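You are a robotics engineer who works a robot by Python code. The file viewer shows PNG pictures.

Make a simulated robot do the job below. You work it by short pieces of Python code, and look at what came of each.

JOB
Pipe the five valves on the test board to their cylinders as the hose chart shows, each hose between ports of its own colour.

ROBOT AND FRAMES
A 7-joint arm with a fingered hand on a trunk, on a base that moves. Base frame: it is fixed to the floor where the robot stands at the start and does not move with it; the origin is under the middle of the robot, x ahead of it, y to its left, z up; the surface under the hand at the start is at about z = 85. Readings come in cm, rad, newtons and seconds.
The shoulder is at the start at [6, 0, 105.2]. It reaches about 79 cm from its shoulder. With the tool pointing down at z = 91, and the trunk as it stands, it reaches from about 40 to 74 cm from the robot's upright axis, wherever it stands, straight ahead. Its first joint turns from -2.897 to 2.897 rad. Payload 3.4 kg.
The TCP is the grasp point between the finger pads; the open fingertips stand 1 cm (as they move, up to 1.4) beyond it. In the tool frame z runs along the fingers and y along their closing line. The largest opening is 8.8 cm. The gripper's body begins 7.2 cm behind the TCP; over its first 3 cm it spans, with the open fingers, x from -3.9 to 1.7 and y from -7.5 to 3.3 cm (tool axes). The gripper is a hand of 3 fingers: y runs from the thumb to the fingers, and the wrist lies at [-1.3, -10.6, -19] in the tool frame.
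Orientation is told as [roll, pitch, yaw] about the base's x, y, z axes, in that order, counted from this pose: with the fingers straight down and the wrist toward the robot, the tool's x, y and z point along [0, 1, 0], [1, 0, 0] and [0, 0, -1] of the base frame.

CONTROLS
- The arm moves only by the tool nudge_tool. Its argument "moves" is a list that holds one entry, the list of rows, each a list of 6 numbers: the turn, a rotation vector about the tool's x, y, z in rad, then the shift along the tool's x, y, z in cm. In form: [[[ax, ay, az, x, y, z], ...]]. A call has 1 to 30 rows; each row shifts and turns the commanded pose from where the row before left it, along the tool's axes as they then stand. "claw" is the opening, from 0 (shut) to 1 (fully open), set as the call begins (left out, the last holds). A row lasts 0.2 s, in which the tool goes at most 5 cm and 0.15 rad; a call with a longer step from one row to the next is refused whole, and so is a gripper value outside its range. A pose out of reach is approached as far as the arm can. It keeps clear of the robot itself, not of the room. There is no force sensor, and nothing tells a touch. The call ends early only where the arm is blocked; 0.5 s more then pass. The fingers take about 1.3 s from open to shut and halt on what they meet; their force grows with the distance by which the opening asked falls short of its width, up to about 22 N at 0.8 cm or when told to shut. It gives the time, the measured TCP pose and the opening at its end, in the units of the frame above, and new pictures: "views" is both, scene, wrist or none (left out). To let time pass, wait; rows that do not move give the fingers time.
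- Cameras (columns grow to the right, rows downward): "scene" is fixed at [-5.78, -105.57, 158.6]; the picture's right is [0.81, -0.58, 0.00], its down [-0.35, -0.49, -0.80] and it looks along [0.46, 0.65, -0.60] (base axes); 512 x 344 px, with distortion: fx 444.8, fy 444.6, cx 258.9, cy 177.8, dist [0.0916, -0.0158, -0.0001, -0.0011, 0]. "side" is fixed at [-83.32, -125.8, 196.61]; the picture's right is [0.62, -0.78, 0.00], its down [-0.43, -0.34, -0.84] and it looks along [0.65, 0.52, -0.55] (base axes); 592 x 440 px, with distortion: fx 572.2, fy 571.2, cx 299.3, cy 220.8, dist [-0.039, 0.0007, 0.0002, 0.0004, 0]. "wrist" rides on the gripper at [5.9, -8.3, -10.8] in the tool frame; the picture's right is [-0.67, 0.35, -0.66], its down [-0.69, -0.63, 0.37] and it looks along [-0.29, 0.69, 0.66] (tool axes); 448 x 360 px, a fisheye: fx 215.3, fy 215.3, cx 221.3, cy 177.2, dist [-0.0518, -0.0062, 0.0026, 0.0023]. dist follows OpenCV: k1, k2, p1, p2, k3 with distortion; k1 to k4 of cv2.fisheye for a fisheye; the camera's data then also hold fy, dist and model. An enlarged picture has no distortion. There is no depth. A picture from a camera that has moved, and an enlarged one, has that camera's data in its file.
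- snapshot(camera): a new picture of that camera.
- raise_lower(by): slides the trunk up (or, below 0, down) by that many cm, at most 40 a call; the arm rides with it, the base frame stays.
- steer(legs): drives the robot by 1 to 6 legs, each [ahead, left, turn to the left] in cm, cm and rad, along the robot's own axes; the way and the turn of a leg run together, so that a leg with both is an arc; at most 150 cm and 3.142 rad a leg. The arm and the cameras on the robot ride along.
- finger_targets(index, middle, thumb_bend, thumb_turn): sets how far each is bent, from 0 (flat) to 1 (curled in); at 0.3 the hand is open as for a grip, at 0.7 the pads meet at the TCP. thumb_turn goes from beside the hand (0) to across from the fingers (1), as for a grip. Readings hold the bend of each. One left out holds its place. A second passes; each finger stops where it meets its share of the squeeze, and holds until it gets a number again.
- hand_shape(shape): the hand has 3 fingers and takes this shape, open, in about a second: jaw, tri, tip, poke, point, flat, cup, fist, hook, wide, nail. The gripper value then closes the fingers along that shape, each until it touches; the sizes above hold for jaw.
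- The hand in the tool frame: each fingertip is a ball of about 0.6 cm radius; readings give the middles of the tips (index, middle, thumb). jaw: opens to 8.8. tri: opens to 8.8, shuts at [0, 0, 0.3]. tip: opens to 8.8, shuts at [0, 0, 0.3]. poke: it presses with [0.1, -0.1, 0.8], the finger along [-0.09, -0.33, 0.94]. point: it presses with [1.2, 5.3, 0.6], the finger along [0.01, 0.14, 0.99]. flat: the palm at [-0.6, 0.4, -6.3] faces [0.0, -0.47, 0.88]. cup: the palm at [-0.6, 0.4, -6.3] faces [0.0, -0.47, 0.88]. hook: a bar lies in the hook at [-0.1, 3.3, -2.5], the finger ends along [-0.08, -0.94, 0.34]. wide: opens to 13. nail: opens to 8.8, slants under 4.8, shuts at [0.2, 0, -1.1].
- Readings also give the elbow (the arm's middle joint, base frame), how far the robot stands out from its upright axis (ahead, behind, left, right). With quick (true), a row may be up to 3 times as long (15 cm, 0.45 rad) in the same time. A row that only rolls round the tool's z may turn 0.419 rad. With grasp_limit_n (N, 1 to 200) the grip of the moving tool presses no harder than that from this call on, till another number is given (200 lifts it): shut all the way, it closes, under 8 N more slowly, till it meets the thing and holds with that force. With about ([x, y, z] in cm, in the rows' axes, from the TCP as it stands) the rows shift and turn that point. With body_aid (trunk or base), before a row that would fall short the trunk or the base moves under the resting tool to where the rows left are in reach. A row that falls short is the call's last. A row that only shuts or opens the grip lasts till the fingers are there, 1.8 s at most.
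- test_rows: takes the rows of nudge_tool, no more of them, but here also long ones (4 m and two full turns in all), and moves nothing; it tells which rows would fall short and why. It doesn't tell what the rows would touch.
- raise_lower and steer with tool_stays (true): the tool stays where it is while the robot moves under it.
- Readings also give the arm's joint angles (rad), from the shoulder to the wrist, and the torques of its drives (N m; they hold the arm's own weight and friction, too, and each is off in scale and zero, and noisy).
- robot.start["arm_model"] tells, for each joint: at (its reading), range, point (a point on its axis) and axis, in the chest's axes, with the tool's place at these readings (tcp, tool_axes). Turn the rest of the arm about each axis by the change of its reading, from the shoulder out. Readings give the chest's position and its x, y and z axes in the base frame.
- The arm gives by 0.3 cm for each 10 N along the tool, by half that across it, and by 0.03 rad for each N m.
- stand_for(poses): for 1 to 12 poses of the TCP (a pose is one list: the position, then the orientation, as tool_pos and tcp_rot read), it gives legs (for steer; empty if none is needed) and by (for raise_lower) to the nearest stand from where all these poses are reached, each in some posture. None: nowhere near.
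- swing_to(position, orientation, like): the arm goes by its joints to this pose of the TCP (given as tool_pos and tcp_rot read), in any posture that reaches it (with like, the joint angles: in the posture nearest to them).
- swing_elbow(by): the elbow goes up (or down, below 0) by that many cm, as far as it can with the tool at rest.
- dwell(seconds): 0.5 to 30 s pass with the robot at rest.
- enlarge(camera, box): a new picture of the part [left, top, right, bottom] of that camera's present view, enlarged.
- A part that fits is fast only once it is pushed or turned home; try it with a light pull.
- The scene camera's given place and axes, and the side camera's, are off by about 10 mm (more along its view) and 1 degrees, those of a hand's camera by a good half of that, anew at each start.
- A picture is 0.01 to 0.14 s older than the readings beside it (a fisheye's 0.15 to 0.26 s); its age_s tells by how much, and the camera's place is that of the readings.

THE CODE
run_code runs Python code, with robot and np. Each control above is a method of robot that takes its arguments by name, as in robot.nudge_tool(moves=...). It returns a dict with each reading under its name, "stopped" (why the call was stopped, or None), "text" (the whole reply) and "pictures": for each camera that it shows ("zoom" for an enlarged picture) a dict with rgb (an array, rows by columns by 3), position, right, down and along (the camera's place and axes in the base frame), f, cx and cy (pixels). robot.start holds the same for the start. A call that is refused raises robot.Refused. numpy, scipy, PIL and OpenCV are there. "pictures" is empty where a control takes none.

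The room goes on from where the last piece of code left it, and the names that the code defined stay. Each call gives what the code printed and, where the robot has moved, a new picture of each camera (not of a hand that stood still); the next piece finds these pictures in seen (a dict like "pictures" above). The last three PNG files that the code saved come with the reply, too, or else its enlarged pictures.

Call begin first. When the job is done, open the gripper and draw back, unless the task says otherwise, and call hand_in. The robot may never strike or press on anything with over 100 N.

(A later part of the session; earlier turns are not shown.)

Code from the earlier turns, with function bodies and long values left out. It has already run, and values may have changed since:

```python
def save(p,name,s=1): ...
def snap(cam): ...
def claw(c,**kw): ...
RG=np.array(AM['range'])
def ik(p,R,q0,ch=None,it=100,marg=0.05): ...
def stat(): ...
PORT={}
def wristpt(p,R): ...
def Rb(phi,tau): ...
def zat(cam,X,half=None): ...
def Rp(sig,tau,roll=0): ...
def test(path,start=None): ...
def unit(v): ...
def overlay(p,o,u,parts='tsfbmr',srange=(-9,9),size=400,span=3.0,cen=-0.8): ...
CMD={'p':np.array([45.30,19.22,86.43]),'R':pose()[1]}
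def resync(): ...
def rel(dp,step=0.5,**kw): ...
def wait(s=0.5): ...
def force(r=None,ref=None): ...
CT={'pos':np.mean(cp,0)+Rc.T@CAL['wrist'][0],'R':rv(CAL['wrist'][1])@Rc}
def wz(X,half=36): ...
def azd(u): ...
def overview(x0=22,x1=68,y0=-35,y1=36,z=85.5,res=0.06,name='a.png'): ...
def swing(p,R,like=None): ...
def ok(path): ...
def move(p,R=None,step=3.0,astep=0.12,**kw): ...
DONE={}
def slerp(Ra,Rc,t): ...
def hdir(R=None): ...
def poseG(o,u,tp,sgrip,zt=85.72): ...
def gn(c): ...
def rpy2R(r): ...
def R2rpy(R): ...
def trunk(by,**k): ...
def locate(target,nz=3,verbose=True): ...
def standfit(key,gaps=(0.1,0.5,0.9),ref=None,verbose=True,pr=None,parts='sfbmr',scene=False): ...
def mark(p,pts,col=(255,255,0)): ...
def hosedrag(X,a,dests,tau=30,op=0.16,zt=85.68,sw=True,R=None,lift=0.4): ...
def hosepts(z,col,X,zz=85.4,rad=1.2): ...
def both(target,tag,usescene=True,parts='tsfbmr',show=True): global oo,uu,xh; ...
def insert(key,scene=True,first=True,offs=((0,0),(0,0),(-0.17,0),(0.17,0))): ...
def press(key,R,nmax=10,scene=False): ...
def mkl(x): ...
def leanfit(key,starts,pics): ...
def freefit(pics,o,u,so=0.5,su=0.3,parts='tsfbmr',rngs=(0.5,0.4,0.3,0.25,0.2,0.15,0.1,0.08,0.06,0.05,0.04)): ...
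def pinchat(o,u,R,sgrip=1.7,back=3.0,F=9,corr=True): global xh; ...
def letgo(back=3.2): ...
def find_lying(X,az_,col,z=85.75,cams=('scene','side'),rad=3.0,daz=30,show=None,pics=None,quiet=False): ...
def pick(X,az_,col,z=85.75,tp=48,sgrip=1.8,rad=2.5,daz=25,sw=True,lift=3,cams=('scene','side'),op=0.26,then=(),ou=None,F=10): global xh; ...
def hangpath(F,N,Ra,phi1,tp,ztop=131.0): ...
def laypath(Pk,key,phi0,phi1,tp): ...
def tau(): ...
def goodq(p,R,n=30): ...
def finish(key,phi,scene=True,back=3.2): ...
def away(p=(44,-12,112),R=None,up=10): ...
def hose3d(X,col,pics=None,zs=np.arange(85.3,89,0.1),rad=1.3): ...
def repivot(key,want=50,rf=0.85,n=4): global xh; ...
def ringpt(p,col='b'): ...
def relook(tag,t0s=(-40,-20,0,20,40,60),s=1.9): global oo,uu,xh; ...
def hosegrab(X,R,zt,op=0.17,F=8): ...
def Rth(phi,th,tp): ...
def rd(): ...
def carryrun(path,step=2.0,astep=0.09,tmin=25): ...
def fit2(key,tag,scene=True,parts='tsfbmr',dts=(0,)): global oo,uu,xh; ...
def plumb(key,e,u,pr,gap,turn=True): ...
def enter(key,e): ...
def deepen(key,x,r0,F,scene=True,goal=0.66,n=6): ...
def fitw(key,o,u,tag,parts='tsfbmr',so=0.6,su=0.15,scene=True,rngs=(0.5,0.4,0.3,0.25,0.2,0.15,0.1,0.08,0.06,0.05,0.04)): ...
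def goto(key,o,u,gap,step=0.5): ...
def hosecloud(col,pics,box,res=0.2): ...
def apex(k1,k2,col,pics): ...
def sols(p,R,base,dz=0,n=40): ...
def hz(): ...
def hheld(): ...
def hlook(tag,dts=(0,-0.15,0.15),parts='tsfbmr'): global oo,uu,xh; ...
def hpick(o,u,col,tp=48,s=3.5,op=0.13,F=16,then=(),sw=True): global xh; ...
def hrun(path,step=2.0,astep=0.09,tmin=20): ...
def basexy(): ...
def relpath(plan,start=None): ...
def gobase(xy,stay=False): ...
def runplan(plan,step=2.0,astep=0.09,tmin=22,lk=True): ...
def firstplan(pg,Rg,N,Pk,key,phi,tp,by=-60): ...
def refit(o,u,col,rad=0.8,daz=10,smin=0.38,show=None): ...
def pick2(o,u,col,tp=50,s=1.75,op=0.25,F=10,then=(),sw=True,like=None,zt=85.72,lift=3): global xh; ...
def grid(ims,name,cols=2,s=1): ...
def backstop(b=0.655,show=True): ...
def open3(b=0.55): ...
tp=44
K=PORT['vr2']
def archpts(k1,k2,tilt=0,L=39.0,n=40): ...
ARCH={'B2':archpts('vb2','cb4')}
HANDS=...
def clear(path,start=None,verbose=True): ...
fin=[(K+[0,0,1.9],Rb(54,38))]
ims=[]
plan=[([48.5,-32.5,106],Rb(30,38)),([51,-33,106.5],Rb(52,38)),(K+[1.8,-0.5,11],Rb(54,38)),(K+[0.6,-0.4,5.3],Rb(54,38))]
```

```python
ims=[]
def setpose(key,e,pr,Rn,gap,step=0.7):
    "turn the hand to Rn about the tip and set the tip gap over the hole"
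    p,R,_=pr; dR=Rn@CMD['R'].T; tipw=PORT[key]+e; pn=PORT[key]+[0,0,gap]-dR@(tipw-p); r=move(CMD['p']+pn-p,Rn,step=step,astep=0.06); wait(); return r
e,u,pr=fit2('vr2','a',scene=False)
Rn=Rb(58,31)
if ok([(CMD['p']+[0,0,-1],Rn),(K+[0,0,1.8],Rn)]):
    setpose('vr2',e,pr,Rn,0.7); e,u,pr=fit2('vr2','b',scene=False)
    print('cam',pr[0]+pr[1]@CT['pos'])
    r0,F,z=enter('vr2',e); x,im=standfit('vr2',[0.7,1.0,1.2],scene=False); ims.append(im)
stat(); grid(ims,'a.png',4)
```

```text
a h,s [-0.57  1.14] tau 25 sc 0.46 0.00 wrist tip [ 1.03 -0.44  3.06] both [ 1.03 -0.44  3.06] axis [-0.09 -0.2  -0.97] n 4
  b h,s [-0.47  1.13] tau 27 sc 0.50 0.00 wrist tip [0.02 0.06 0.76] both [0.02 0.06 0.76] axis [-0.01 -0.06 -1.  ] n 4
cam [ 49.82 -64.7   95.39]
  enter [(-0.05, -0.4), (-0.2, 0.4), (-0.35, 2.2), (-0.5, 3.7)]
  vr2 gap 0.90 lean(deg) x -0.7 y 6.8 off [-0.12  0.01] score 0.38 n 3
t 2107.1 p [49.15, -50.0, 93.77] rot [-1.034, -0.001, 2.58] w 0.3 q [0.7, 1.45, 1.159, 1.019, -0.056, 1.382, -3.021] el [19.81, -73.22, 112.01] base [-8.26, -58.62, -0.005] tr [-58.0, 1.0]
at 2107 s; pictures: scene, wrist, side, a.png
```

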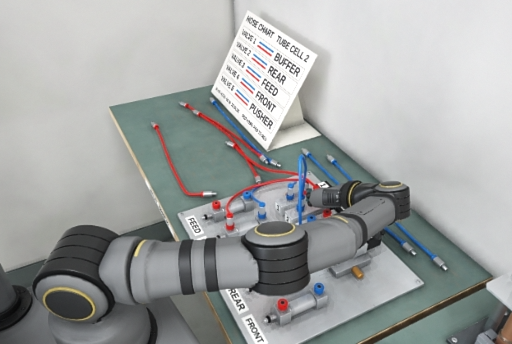

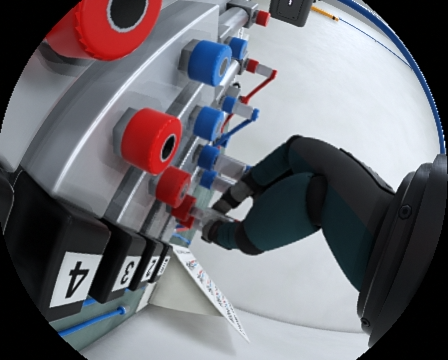

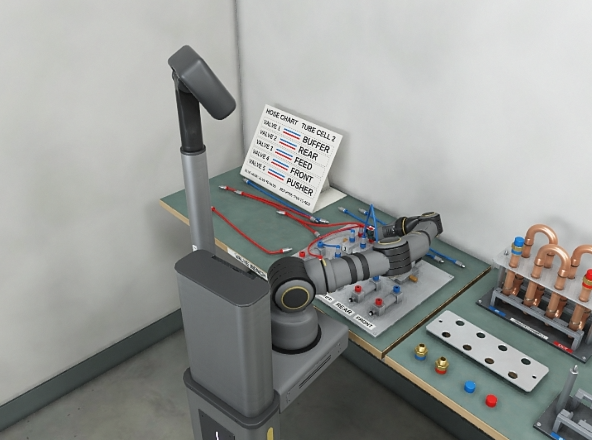

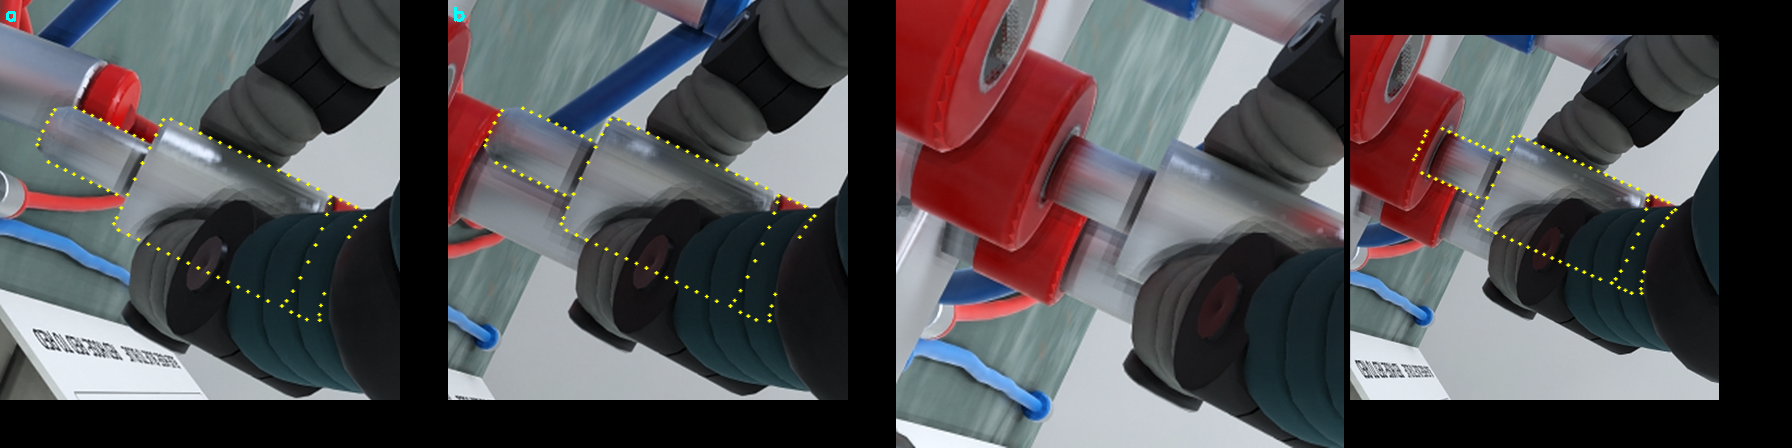

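```python
ims=[]
def push(key,x,r0,scene=False,goal=0.62,n=6,L=2.0,Fmax=12):
    for i in range(n):
        c=-np.clip(x[1:3]*L*0.45,-0.1,0.1); r=rel(np.r_[c,-0.16],step=0.1); wait(); F=force(r,r0)
        x,im=standfit(key,[x[0]-0.08],scene=scene); print('   F',F.round(1),r['width'],np.array(r['fingertips'])[[0,2],1])
        if i%2==0: ims.append(im)
        T=np.array(r['fingertips'])
        if x[0]<goal or T[0,1]-T[2,1]<1.6 or F[2]>Fmax or standfit.s<0.25: break
    ims.append(im); return x,F
x,F=push('vr2',x,r0); grid(ims,'a.png',4)
```

```text
vr2 gap 0.83 lean(deg) x -0.5 y 8.0 off [-0.14  0.  ] score 0.35 n 2
   F [-1.   1.4  5.6] 0.28 [ 0.97 -1.07]
  vr2 gap 0.62 lean(deg) x -0.3 y 6.6 off [-0.15 -0.  ] score 0.31 n 2
   F [-1.   2.1  6.8] 0.25 [ 0.97 -1.02]
  vr2 gap 0.44 lean(deg) x -1.2 y 6.6 off [-0.06  0.03] score 0.41 n 1
   F [-0.6  2.5  6.5] 0.22 [ 0.97 -1.01]
at 2111 s; pictures: scene, wrist, side, a.png
```

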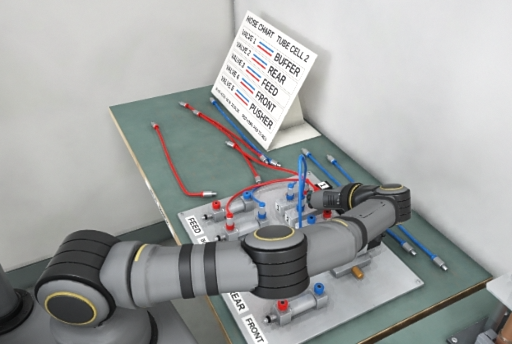

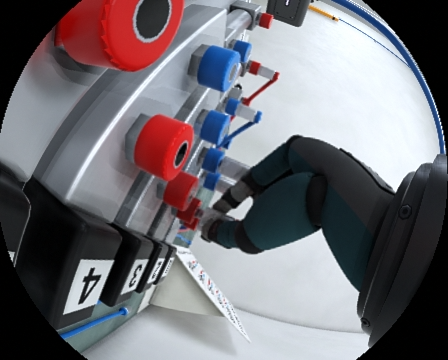

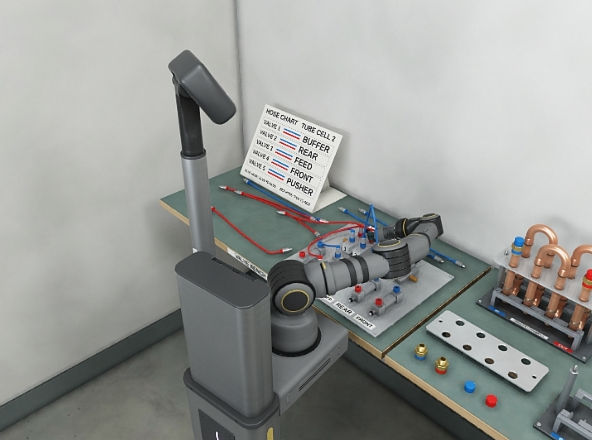

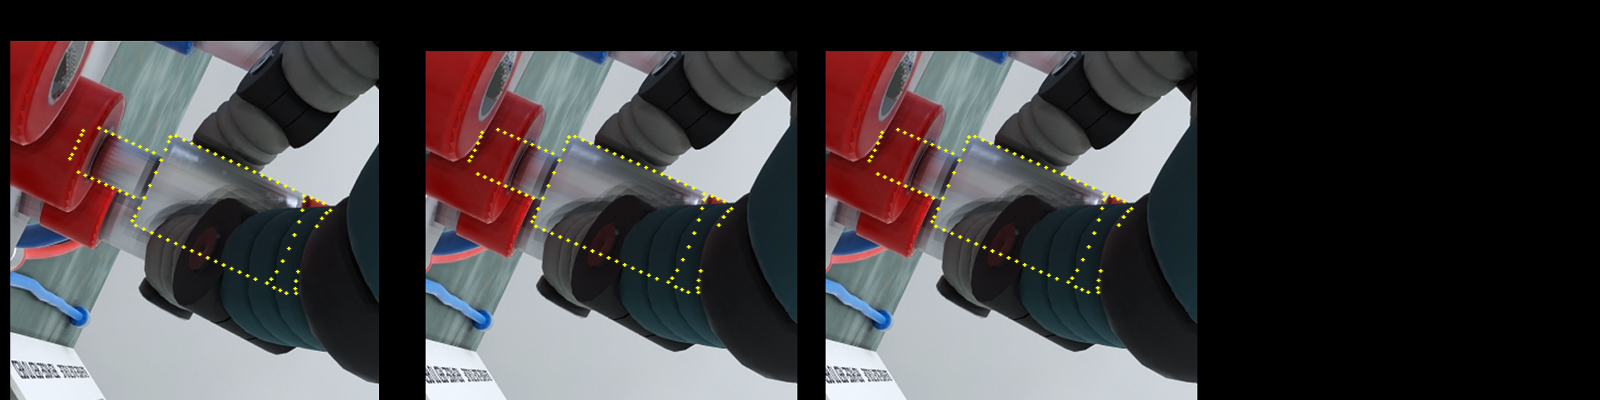

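```python
ims=[]
rel([0,0,0.15]); claw(0.23); h=hdir(); rel(-2.6*h+[0.4,-0.3,0.6],step=0.8); rel(-0.5*h+[0,0,3.4],step=1.2); resync(); xh=None
res=press('vr2',Rb(48,52)); print(res,DONE); stat(); grid(ims,'a.png',3)
```

```text
vr2 gap 0.56 lean(deg) x -0.0 y -0.1 off [-0.   -0.03] score 0.57 n 4
  press 0 over 0.56 F [ 0.  2. 13.] gap 0.48 lean -1.0 -0.2 [0.0, 0.81, 0.29]
  press 1 over 0.60 F [ 0.  2. 14.] gap 0.26 lean 0.1 0.5 [0.0, 0.81, 0.29]
  press 2 over 0.57 F [ 0.  1. 14.] gap -0.02 lean 0.2 0.0 [0.0, 0.81, 0.29]
  press 3 over 0.80 F [ 1.  2. 22.] gap -0.04 lean -0.2 -0.5 [0.08, 0.71, 0.26]
  vr2 gap -0.01 lean(deg) x 0.4 y 0.1 off [-0.02 -0.06] score 0.57 n 4
[-0.01  0.01  0.   -0.02 -0.06] {'vb1': 1, 'cb2': 1, 'vr1': 1, 'cr2': 1, 'vb2': 1, 'cb4': 1, 'vr2': 1}
t 2132.4 p [50.02, -50.23, 96.86] rot [-0.66, 0.001, 2.414] w 0.44 q [0.599, 1.241, 1.065, 1.007, -0.099, 1.361, -2.592] el [20.39, -70.48, 117.86] base [-8.26, -58.62, -0.005] tr [-58.0, 1.0]
at 2132 s; pictures: scene, wrist, side, a.png
```

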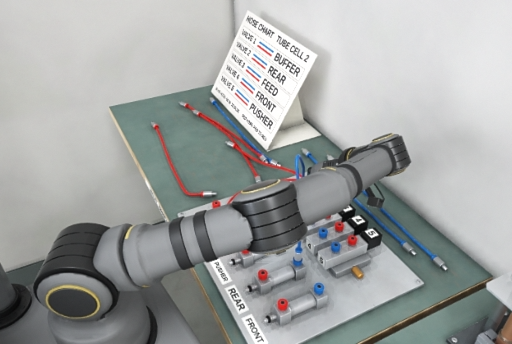

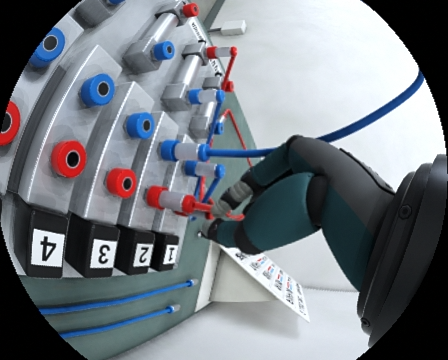

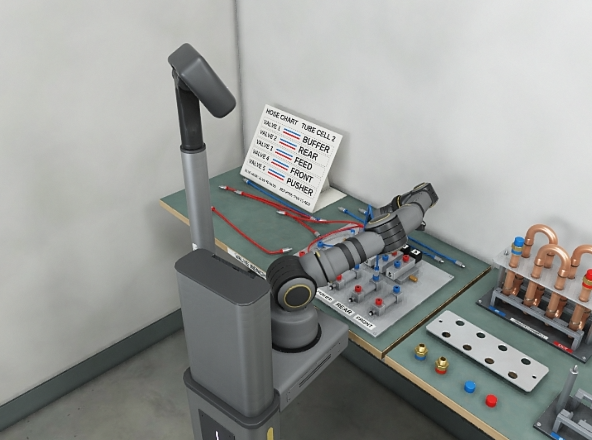

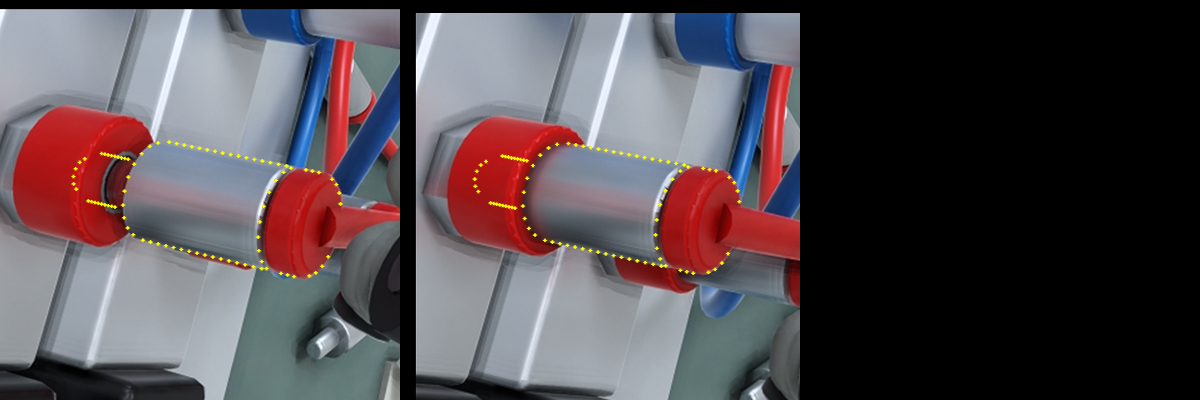

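```python
ims=[]
def go(path,step=4,astep=0.14,cmin=0.3):
    c=clear(path,verbose=False)
    if c<cmin: clear(path); print('too near an arch'); return False
    if not ok(relpath(path)): return False
    return runplan(path,step=step,astep=astep,lk=False)
claw(0.16); rel([1.2,-1.2,1.0],step=1)
path=[([52,-50,106],Rb(45,55)),([50,-46,116],Rb(30,65)),([40,-25,117],Rb(-10,75)),(None,(-6,-25)),([34,5,116],Rb(-60,80))]
print(go(path,cmin=-0.5)); overview(22,76,-80,36,res=0.085); stat()
```

```text
base [-5.97, -25.24, -0.008] None
True
t 2149.9 p [34.08, 5.09, 115.93] rot [-0.178, 0.0, 0.522] w 1.43 q [-0.133, 0.065, 0.745, 1.703, -0.511, 0.867, 0.508] el [3.68, -22.36, 137.06] base [-5.97, -25.25, -0.008] tr [-58.6, 0.4]
at 2150 s; pictures: scene, wrist, side, a.png
```

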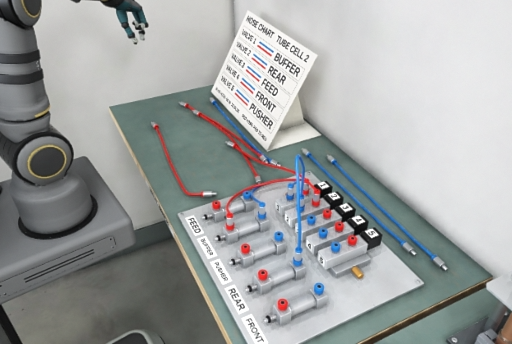

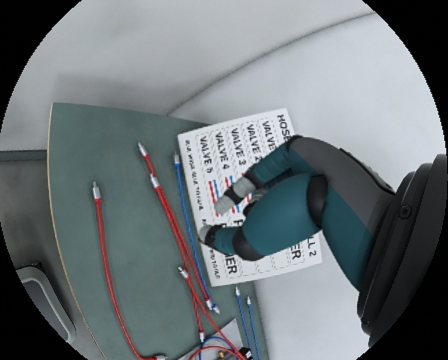

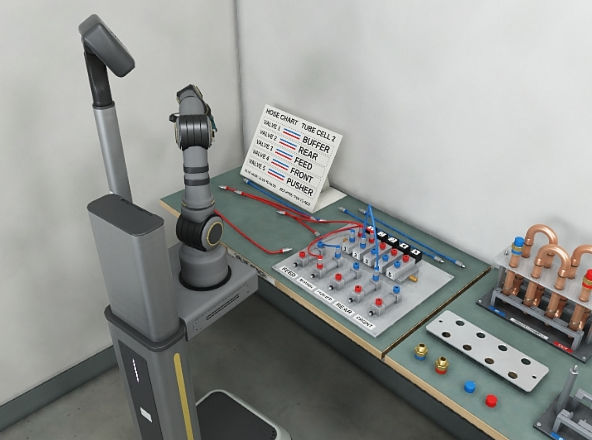

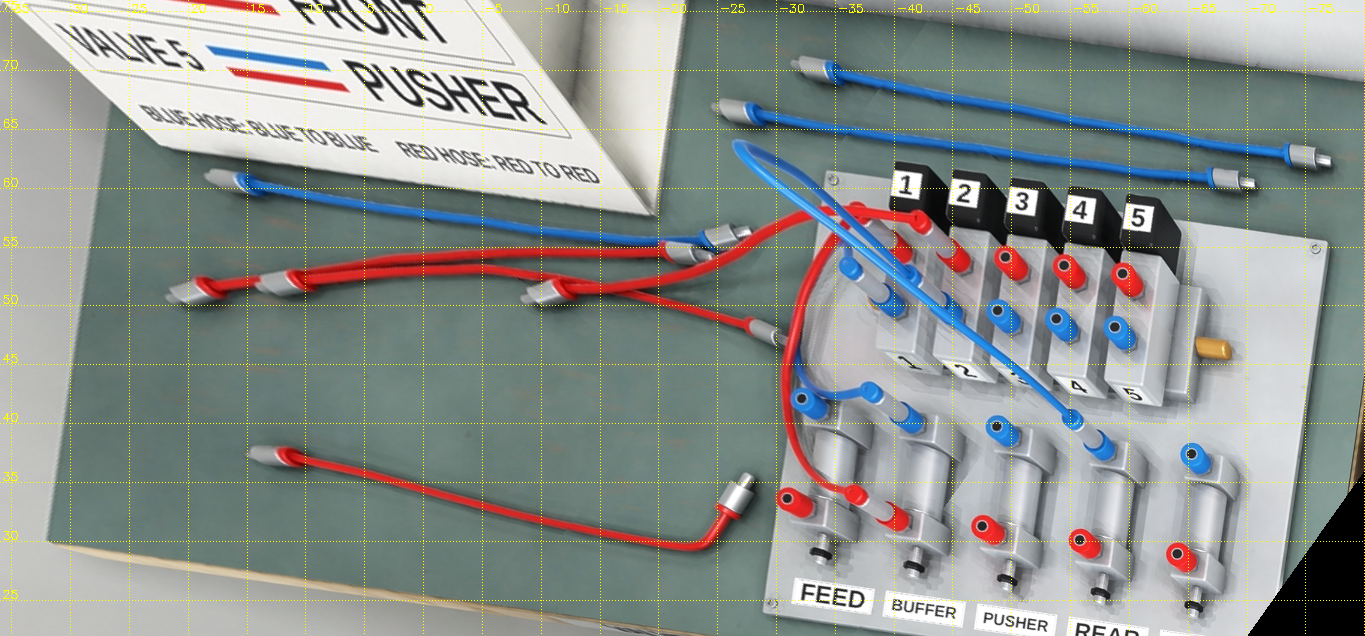

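```python
ims=[]
gobase((-3.5,0))
o,u=find_lying(np.array([50.7,19.5,85.75]),103,'r',rad=1.5,daz=15,show=ims); o=o-[0.25,0,0]
tp=48; pg,Rg=poseG(o,u,tp,1.55)
def firstplan(pg,Rg,N,Pk,key,phi,tp,by=-62,xl=51.5):
    H=hangpath(pg,np.array(N,float),Rg,-50,tp); K=PORT[key]; Pk=np.array(Pk,float); d=unit(K[:2]-Pk); S=Pk-5*d; Z=lambda p,z:np.r_[p[:2],z]; t2=tp-4
    H[3]=(H[3][0]+[-4,0,0],H[3][1]); H[4]=(H[4][0]+[-5,0,0],H[4][1])
    return H+[(None,(-4,Pk[1]-8)),(Z(S,131.5),Rb(-10,t2+8)),(None,(-5,Pk[1]-20)),(Z(S+0.5*d,128.5),Rb(10,t2+8)),(Z(Pk+5*d,125),Rb(20,t2+4)),(None,(-7,-52)),(Z(Pk+15*d,121.3),Rb(phi-10,t2)),(None,(-8.3,by)),
              (Z(Pk+25*d+[1,0],113),Rb(phi,t2)),(K+[1.8,-0.5,10],Rb(phi,t2)),(K+[0.3,-0.2,5.5],Rb(phi,t2))]
plan=firstplan(pg,Rg,(54,-22),(47,-19),'vr3',42,tp)
claw(0.25); swing(pg+[0,0,9],Rg,like=goodq(pg+[0,0,8],Rg)); stat()
fin=[(PORT['vr3']+[0,0,2.2],Rb(42,35))]
print(test([(pg,Rg),(pg+[0,0,3],Rg)]+relpath(plan+fin))); clear(plan+fin); grid(ims,'a.png',3)
```

```text
base [-3.62, -0.02, -0.004] None
plug [50.64 19.99 85.75] az 108.2 scores 5.6 0.28
t 2155.8 p [50.87, 18.25, 94.97] rot [0.841, 0.002, 0.318] w 2.16 q [-0.021, 0.75, 0.005, 1.679, 1.506, 0.843, -1.183] el [22.66, 0.19, 128.42] base [-3.62, -0.03, -0.004] tr [-58.6, 0.4]
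every row is in reach
fingertips at the last pose, as now bent (base frame): [[52.8, 9.2, 93.7], [51.8, 5.6, 96.8], [55.1, 6.5, 93.9]]
clear [(0, 45.9, 'wrist', 'B2'), (1, 54.1, 'tips', 'B2'), (2, 46.2, 'tips', 'B2'), (3, 37.0, 'tips', 'B2'), (4, 36.6, 'tips', 'B2'), (6, 36.9, 'tips', 'B2'), (8, 35.4, 'cam', 'B2'), (9, 24.4, 'cam', 'B2'), (11, 14.4, 'cam', 'B2'), (13, 7.1, 'cam', 'B2'), (14, 0.6, 'knk', 'B2'), (15, 2.0, 'idx', 'B2'), (16, 2.3, 'idx', 'B2')]
at 2156 s; pictures: scene, wrist, side, a.png
```

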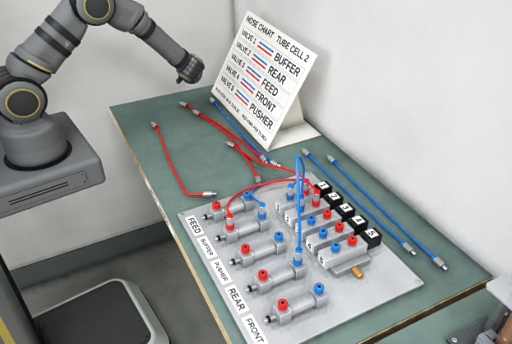

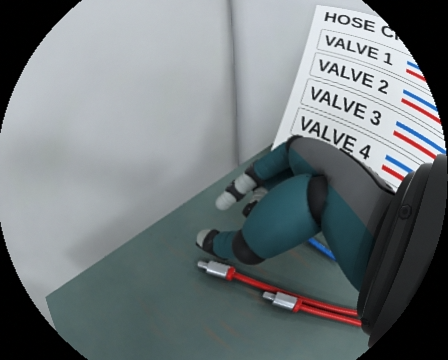

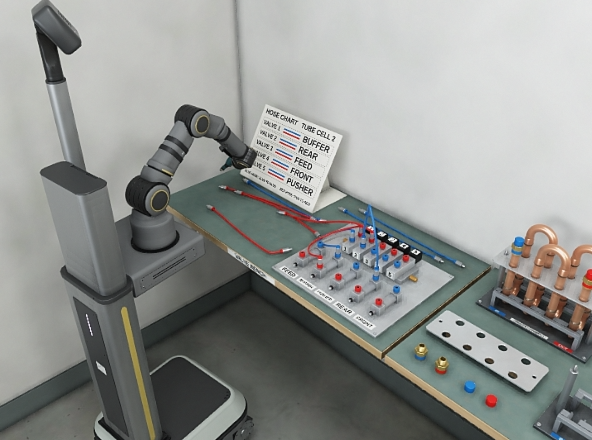

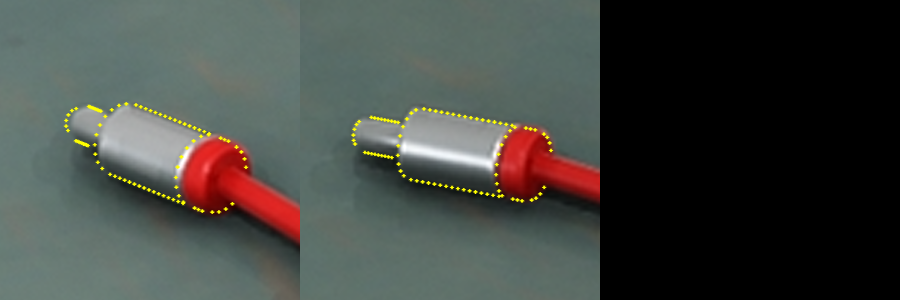

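```python
ims=[]
if pick2(o,u,'r',tp,s=1.55,sw=False,then=relpath(plan)):
    okk=runplan(plan[:1]); ims.append(zat('scene',CMD['p']+[0,-3,-1],30)['rgb'][:,56:456])
stat(); grid(ims,'a.png',4)
```

```text
refit [50.35 19.94] az 107.8 sc 0.56
  refit [50.35 19.82] az 108.0 sc 0.51
  touch [(-0.02, 1.3), (-0.1, 3.5)] tips [85.83 85.81]
lift h,s [-0.11  1.91] tau,psi [46.  4.] sc 0.49 w 1.09 axis [-0.24  0.97  0.04]
w0 h,s [-0.17  1.9 ] tau,psi [21.  1.] sc 0.10 w 1.07 axis [-0.15  0.87 -0.46]
pivoted or lost at 0
t 2172.0 p [51.37, 12.06, 95.5] rot [-0.106, 0.047, 0.169] w 1.07 q [-0.878, 0.602, -0.726, 1.798, 0.648, 0.33, -0.41] el [15.02, 11.35, 131.4] base [-3.62, -0.03, -0.004] tr [-58.6, 0.4]
at 2172 s; pictures: scene, wrist, side, a.png
```

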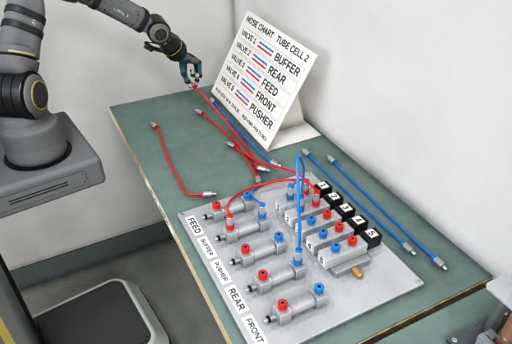

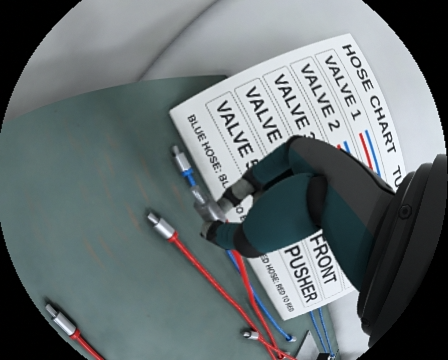

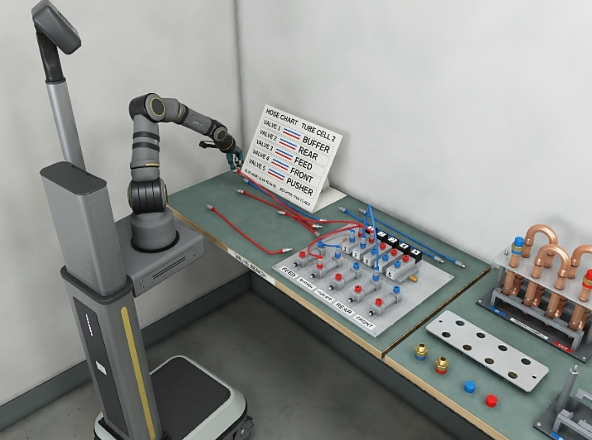

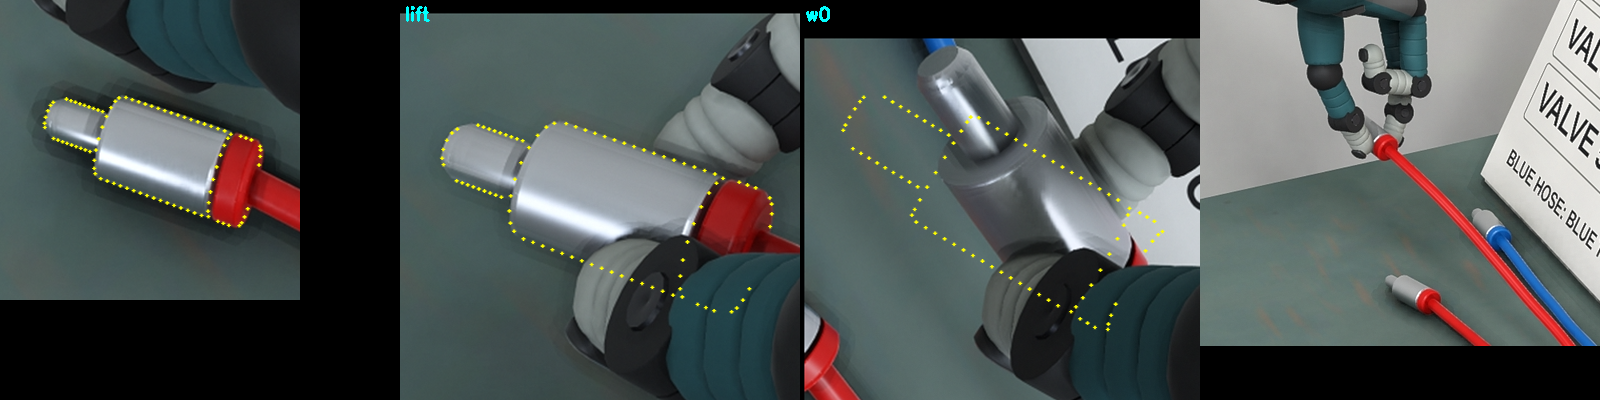

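```python
ims=[]
claw(0.0,grasp_limit_n=13); Rc=Rb(-85,88)
path=[([46,17,94],Rc),([40.5,22,91],Rb(-72,88)),([41,26,88],Rb(-78,90)),([41,25.7,86.3],Rb(-78,92))]
if go(path,step=1.5):
    print(rd()); claw(0.27); rel([0,0,9],step=2); xh=None
    go([([36,-5,108],Rp(110,5))])
overview(22,72,-40,36,res=0.08); stat()
```

```text
(0.99, [0.66, 1.0, 0.65, 1.0], [[0.11, 0.99, 0.32], [0.12, -1.03, 0.23]])
t 2184.9 p [36.01, -4.91, 108.1] rot [0.087, 0.002, 0.352] w 2.35 q [-1.833, 0.319, -2.361, 2.239, 0.969, 0.972, -1.354] el [3.16, 6.18, 136.75] base [-3.62, -0.03, -0.004] tr [-58.6, 0.4]
at 2185 s; pictures: scene, wrist, side, a.png
```

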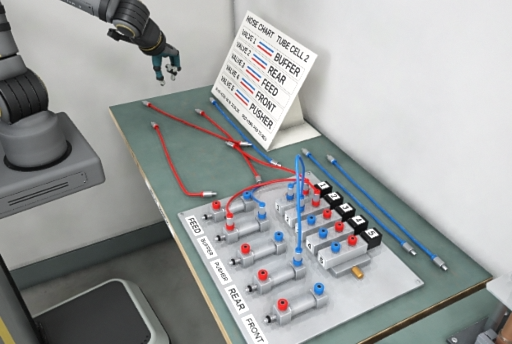

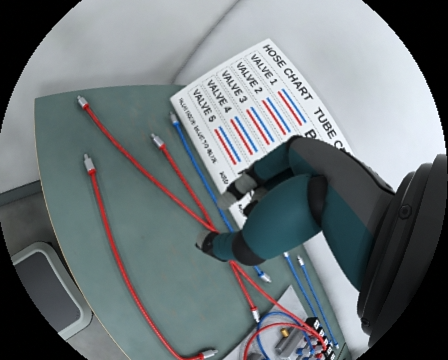

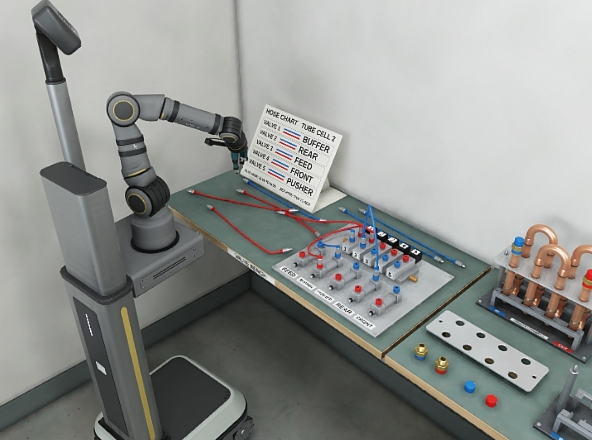

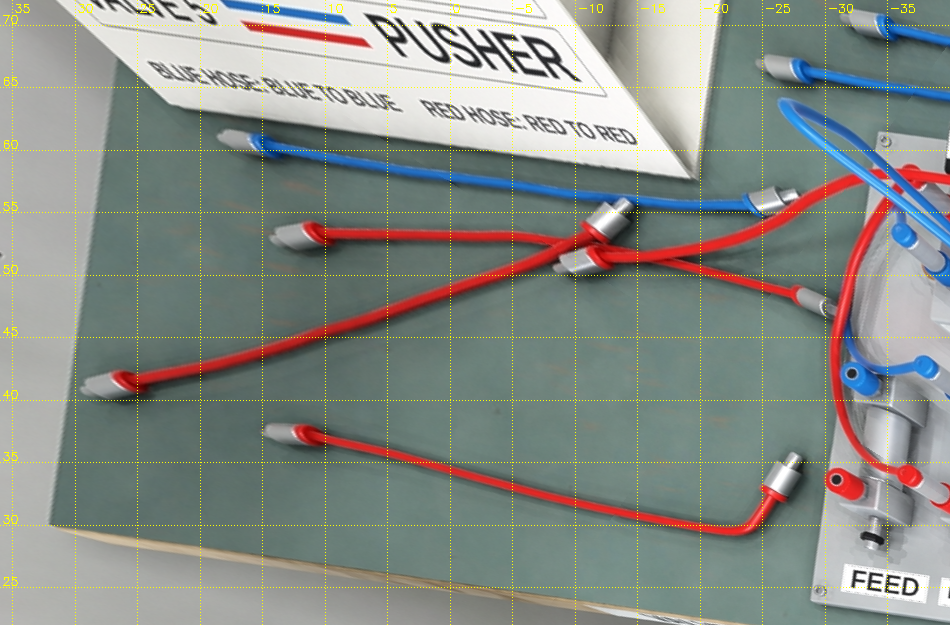

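```python
ims=[]
Rh=Rp(112,0); swing(np.array([49.5,-3,97.]),Rh,like=goodq(np.array([49.5,-3,92.]),Rh)); wait()
e_,X,a_=hose3d([49.3,-2.5,85.9],'r',zs=np.arange(85.3,86.8,0.05),rad=1.1); print(e_,X,a_)
Rh=Rp(a_,0)
if hosegrab(X,Rh,max(85.68,X[2]-0.25),op=0.17,F=7):
    rel([0,0,1.5],step=0.6); rel([-4,-1,5],step=1.5); wait(2)
    ims.append(zat('scene',CMD['p']+[2,-6,-2],36))
stat(); grid(ims,'a.png',3)
```

```text
0.007728741857580571 [49.55 -2.45 85.35] 107.58522124070714
hose pinch w 0.01 [[0.13, 0.61, 0.37], [-0.7, -0.31, -4.0], [0.01, -0.68, 0.37]]
t 2203.9 p [45.51, -3.56, 92.46] rot [0.003, 0.002, 0.305] w 0.01 q [0.97, 0.538, 0.827, 2.105, -0.173, 0.113, -0.473] el [12.94, -11.38, 132.18] base [-3.62, -0.03, -0.004] tr [-58.6, 0.4]
at 2204 s; pictures: scene, wrist, side, a.png
```

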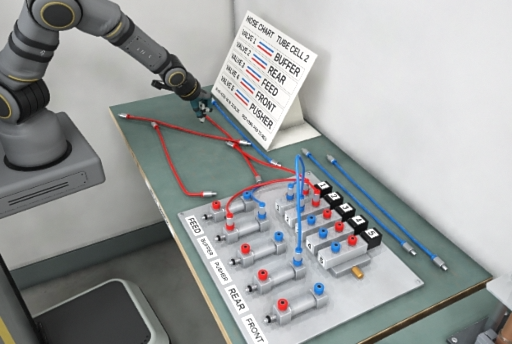

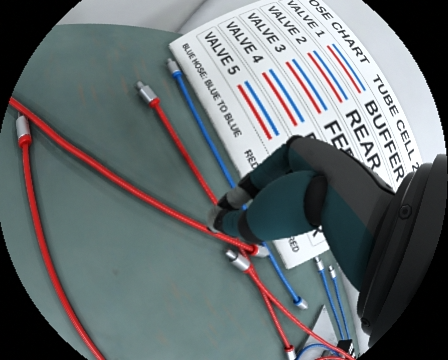

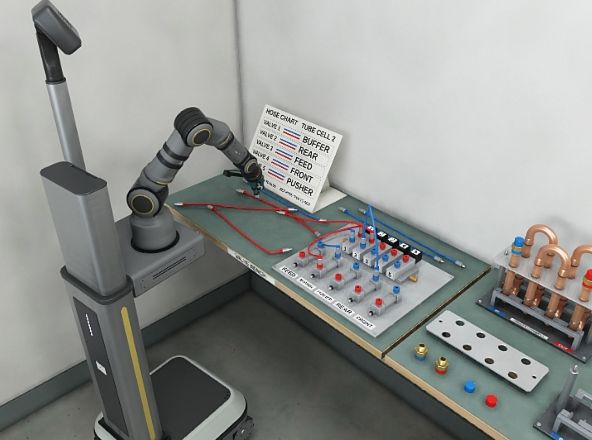

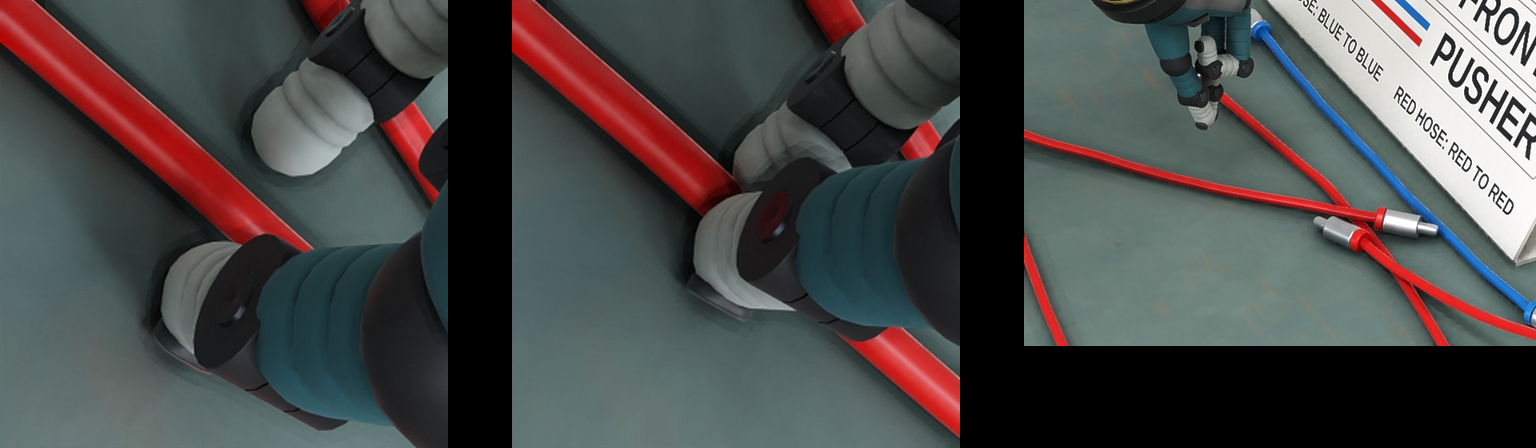

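```python
ims=[]
stat()
claw(0.25)
move(CMD['p']+[0,0,14],step=4)
overview(22,72,-40,36,res=0.07,name='a.png')
save(snap('scene')['rgb'],'b.png')
```

```text
t 2203.9 p [45.51, -3.56, 92.46] rot [0.003, 0.002, 0.305] w 0.01 q [0.97, 0.538, 0.827, 2.105, -0.173, 0.113, -0.473] el [12.94, -11.38, 132.18] base [-3.62, -0.03, -0.004] tr [-58.6, 0.4]
at 2208 s; pictures: scene, wrist, side, a.png, b.png
```

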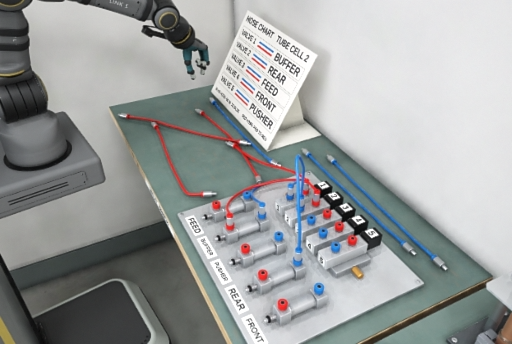

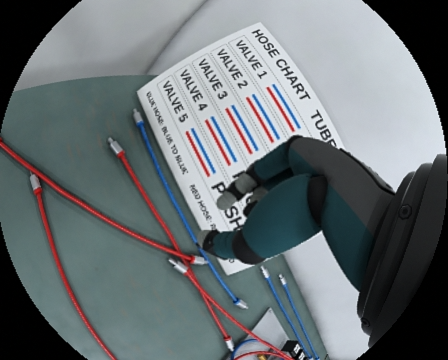

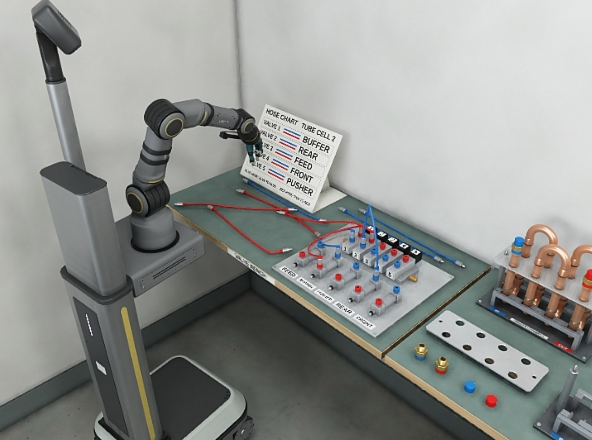

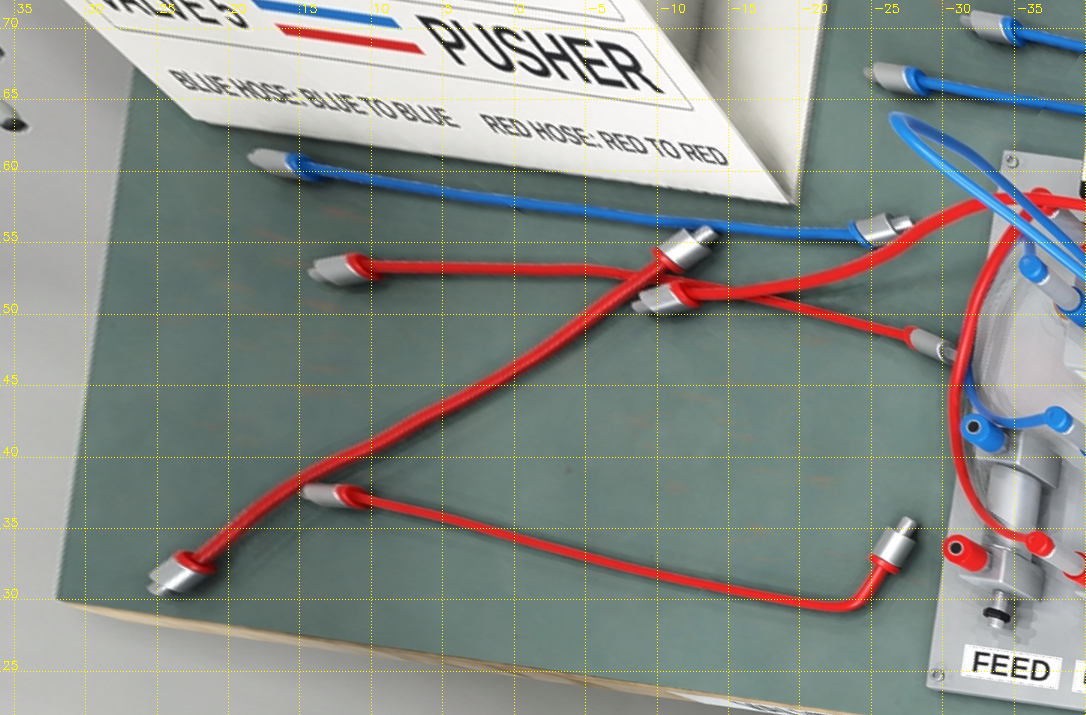

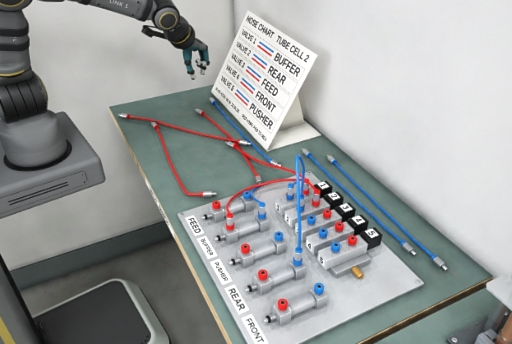

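```python
ims=[]
X=np.array([54.5,-12,85.9])
pics=[zat('scene',X,30),zat('side',X,36),wz(X,36)]
o,u=find_lying(X,-45,'r',z=85.8,pics=pics,rad=1.5,daz=25)
o,u,s=freefit(pics,o,u); print(o,u,s,azd(u))
grid([overlay(p,o,u,size=400,span=5) for p in pics],'a.png',3)
for tp in (44,50):
    pg,Rg=poseG(o,unit(np.r_[u[:2],0]),tp,1.55)
    for b in [(-3,0),(-3,10),(-3,20),(-3,-10),(-3,-20)]:
        s_=sols(pg,Rg,b); print(tp,b,[(round(a[0],2),round(a[1]),np.round(a[2],1).tolist()) for a in s_[:2]])
    print('wrist',wristpt(pg,Rg),'cam',pg+Rg@CT['pos'])
print(ARCH.keys(),HANDS)
```

```text
plug [ 54.96 -13.23  85.8 ] az -49.5 scores 4.6 0.26
[ 54.9  -13.19  85.82] [ 0.67 -0.73 -0.1 ] 0.4959071451982497 -47.58535076396132
44 (-3, 0) [(np.float64(0.72), 119, [-0.1, 1.1, 0.1, 1.2, 2.1, -1.3, 0.2]), (np.float64(0.72), 119, [-0.1, 1.1, 0.1, 1.2, 2.1, -1.3, 0.2])]
44 (-3, 10) [(np.float64(0.83), 119, [0.1, 1.1, -0.0, 1.2, 2.0, -1.1, 0.2]), (np.float64(0.82), 119, [0.1, 1.1, -0.0, 1.2, 2.0, -1.1, 0.2])]
44 (-3, 20) [(np.float64(0.85), 117, [0.2, 1.2, -0.1, 1.1, 2.0, -1.0, 0.0]), (np.float64(0.85), 117, [0.2, 1.2, -0.1, 1.1, 2.0, -1.0, 0.0])]
44 (-3, -10) [(np.float64(0.53), 117, [-0.2, 1.2, 0.1, 1.1, 2.2, -1.5, 0.3]), (np.float64(0.53), 117, [-0.2, 1.2, 0.1, 1.1, 2.1, -1.5, 0.3])]
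44 (-3, -20) []
wrist [51.95  5.69 98.73] cam [57.53 -3.92 97.82]
50 (-3, 0) [(np.float64(0.72), 118, [-0.1, 1.2, 0.0, 1.3, 2.0, -1.3, 0.4]), (np.float64(0.7), 118, [-0.1, 1.2, 0.1, 1.3, 2.0, -1.3, 0.4])]
50 (-3, 10) [(np.float64(0.88), 119, [0.0, 1.2, -0.1, 1.3, 2.0, -1.1, 0.3]), (np.float64(0.87), 119, [0.0, 1.2, -0.0, 1.3, 1.9, -1.1, 0.3])]
50 (-3, 20) [(np.float64(0.84), 117, [0.2, 1.2, -0.1, 1.2, 1.9, -1.0, 0.2]), (np.float64(0.84), 117, [0.2, 1.2, -0.1, 1.2, 1.9, -1.0, 0.2])]
50 (-3, -10) [(np.float64(0.52), 116, [-0.3, 1.3, 0.1, 1.1, 2.1, -1.5, 0.4]), (np.float64(0.5), 116, [-0.3, 1.3, 0.2, 1.1, 2.1, -1.5, 0.4])]
50 (-3, -20) []
wrist [51.09  6.63 97.16] cam [56.7  -3.01 97.39]
dict_keys(['B2']) [('cam', [5.9, -8.3, -10.8], 2.3), ('brk', [4.5, -8.8, -13.5], 1.3), ('brk', [2.5, -9, -16], 1.5), ('wrist', [-1.3, -10.6, -19], 4.8), ('body', [-1.2, -6.5, -14], 3.8), ('body', [-1.1, -3.5, -10], 3.2), ('body', [-1.1, 0.3, -8.5], 2.9), ('knk', [-0.3, 3.4, -6.5], 1.6), ('idx', [0, 4.2, -3.5], 1.1), ('idx', [0, 2.6, -1.3], 0.8), ('thb', [0, -4.2, -6], 1.6), ('thb', [0, -3.4, -3], 1.0), ('tips', [0, 0, 0], 1.6)]
at 2208 s; pictures: a.png
```

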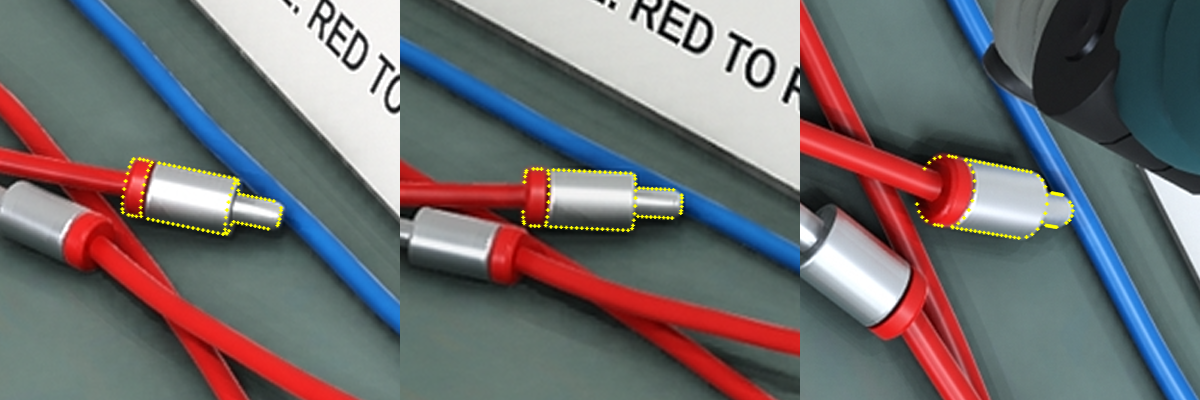

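```python
def track(plan,p0,R0_,q0,b0,verbose=True):
    "follow a plan by IK from q0; base at b0"
    bnow=basexy(); b=np.array(b0,float); q=np.array(q0,float); p,R=np.array(p0,float),R0_; worst=0; mm=9
    for i,s in enumerate(plan):
        b1,p1,R1=(np.array(s[1],float),p,R) if s[0] is None else (b,np.array(s[0],float),s[1]); em=0
        for t in np.linspace(0.1,1,10):
            q,e=ik(p+(p1-p)*t-np.r_[b+(b1-b)*t-bnow,0],slerp(R,R1,t),q,it=25,marg=0.02); em=max(em,e)
        b,p,R=b1,p1,R1; worst=max(worst,em); m=min((q-RG[:,0]).min(),(RG[:,1]-q).min()); mm=min(mm,m)
        if verbose: print(i,'e %.3f'%em,q.round(2))
    return worst,mm,q
def flipq(q):
    q=q.copy(); q[4]+=np.pi*(1 if q[4]<0 else -1); q[5]*=-1; q[6]+=np.pi*(1 if q[6]<0 else -1); return q
oR5,uR5=o.copy(),unit(np.r_[u[:2],0])
pg,Rg=poseG(oR5,uR5,48,1.55); K=PORT['vr3']
q0=sols(pg,Rg,(-3,5))[0][2]
plan=[(pg+[-3,0,6],Rg),(None,(-3,-10)),(np.array([48,-16,100]),slerp(Rg,Rb(50,44),0.5)),(None,(-4,-30)),(np.array([51,-24,102]),Rb(50,44)),(None,(-8.3,-59)),(K+[3.5,0,9],Rb(50,44)),(K+[0.3,-0.2,5.5],Rb(50,44))]
for qq in (q0,flipq(q0)):
    print(qq.round(2)); track(plan,pg,Rg,qq,(-3,5))
```

```text
[-0.04  1.15 -0.    1.28  2.02 -1.2   0.29]
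0 e 0.000 [-0.04  0.89 -0.    1.55  2.02 -1.2   0.3 ]
1 e 0.000 [-0.27  0.98  0.12  1.37  2.15 -1.48  0.38]
2 e 0.001 [ 0.37  0.71  0.45  1.28  2.84 -1.54  0.07]
3 e 0.000 [-0.02  0.88  0.56  1.03  2.84 -1.63  0.48]
4 e 0.000 [ 0.9   1.32  1.42  1.28  2.84 -1.34  0.6 ]
5 e 0.000 [ 0.01  1.39  1.33  0.65  2.79 -1.15  0.83]
6 e 0.000 [ 0.6   1.41  1.36  0.73  2.82 -1.56  0.51]
7 e 0.000 [ 0.79  1.42  1.34  1.07  2.81 -1.39  0.5 ]
[-0.04  1.15 -0.    1.28 -1.12  1.2  -2.85]
0 e 0.000 [-0.04  0.89 -0.    1.55 -1.12  1.2  -2.84]
1 e 0.000 [-0.27  0.98  0.12  1.37 -0.99  1.48 -2.76]
2 e 0.009 [ 0.51  0.77  0.68  1.28 -0.44  1.57 -2.98]
3 e 0.000 [ 0.05  0.92  0.72  1.03 -0.42  1.65 -2.61]
4 e 0.000 [ 0.77  1.02  0.98  1.28  0.19  1.32 -2.82]
5 e 0.000 [-0.06  1.25  0.9   0.66  0.13  1.14 -2.46]
6 e 0.000 [ 0.52  1.25  0.9   0.73  0.13  1.55 -2.79]
7 e 0.000 [ 0.68  1.18  0.91  1.07  0.14  1.37 -2.88]
at 2208 s; pictures: none, as the robot has not moved
```

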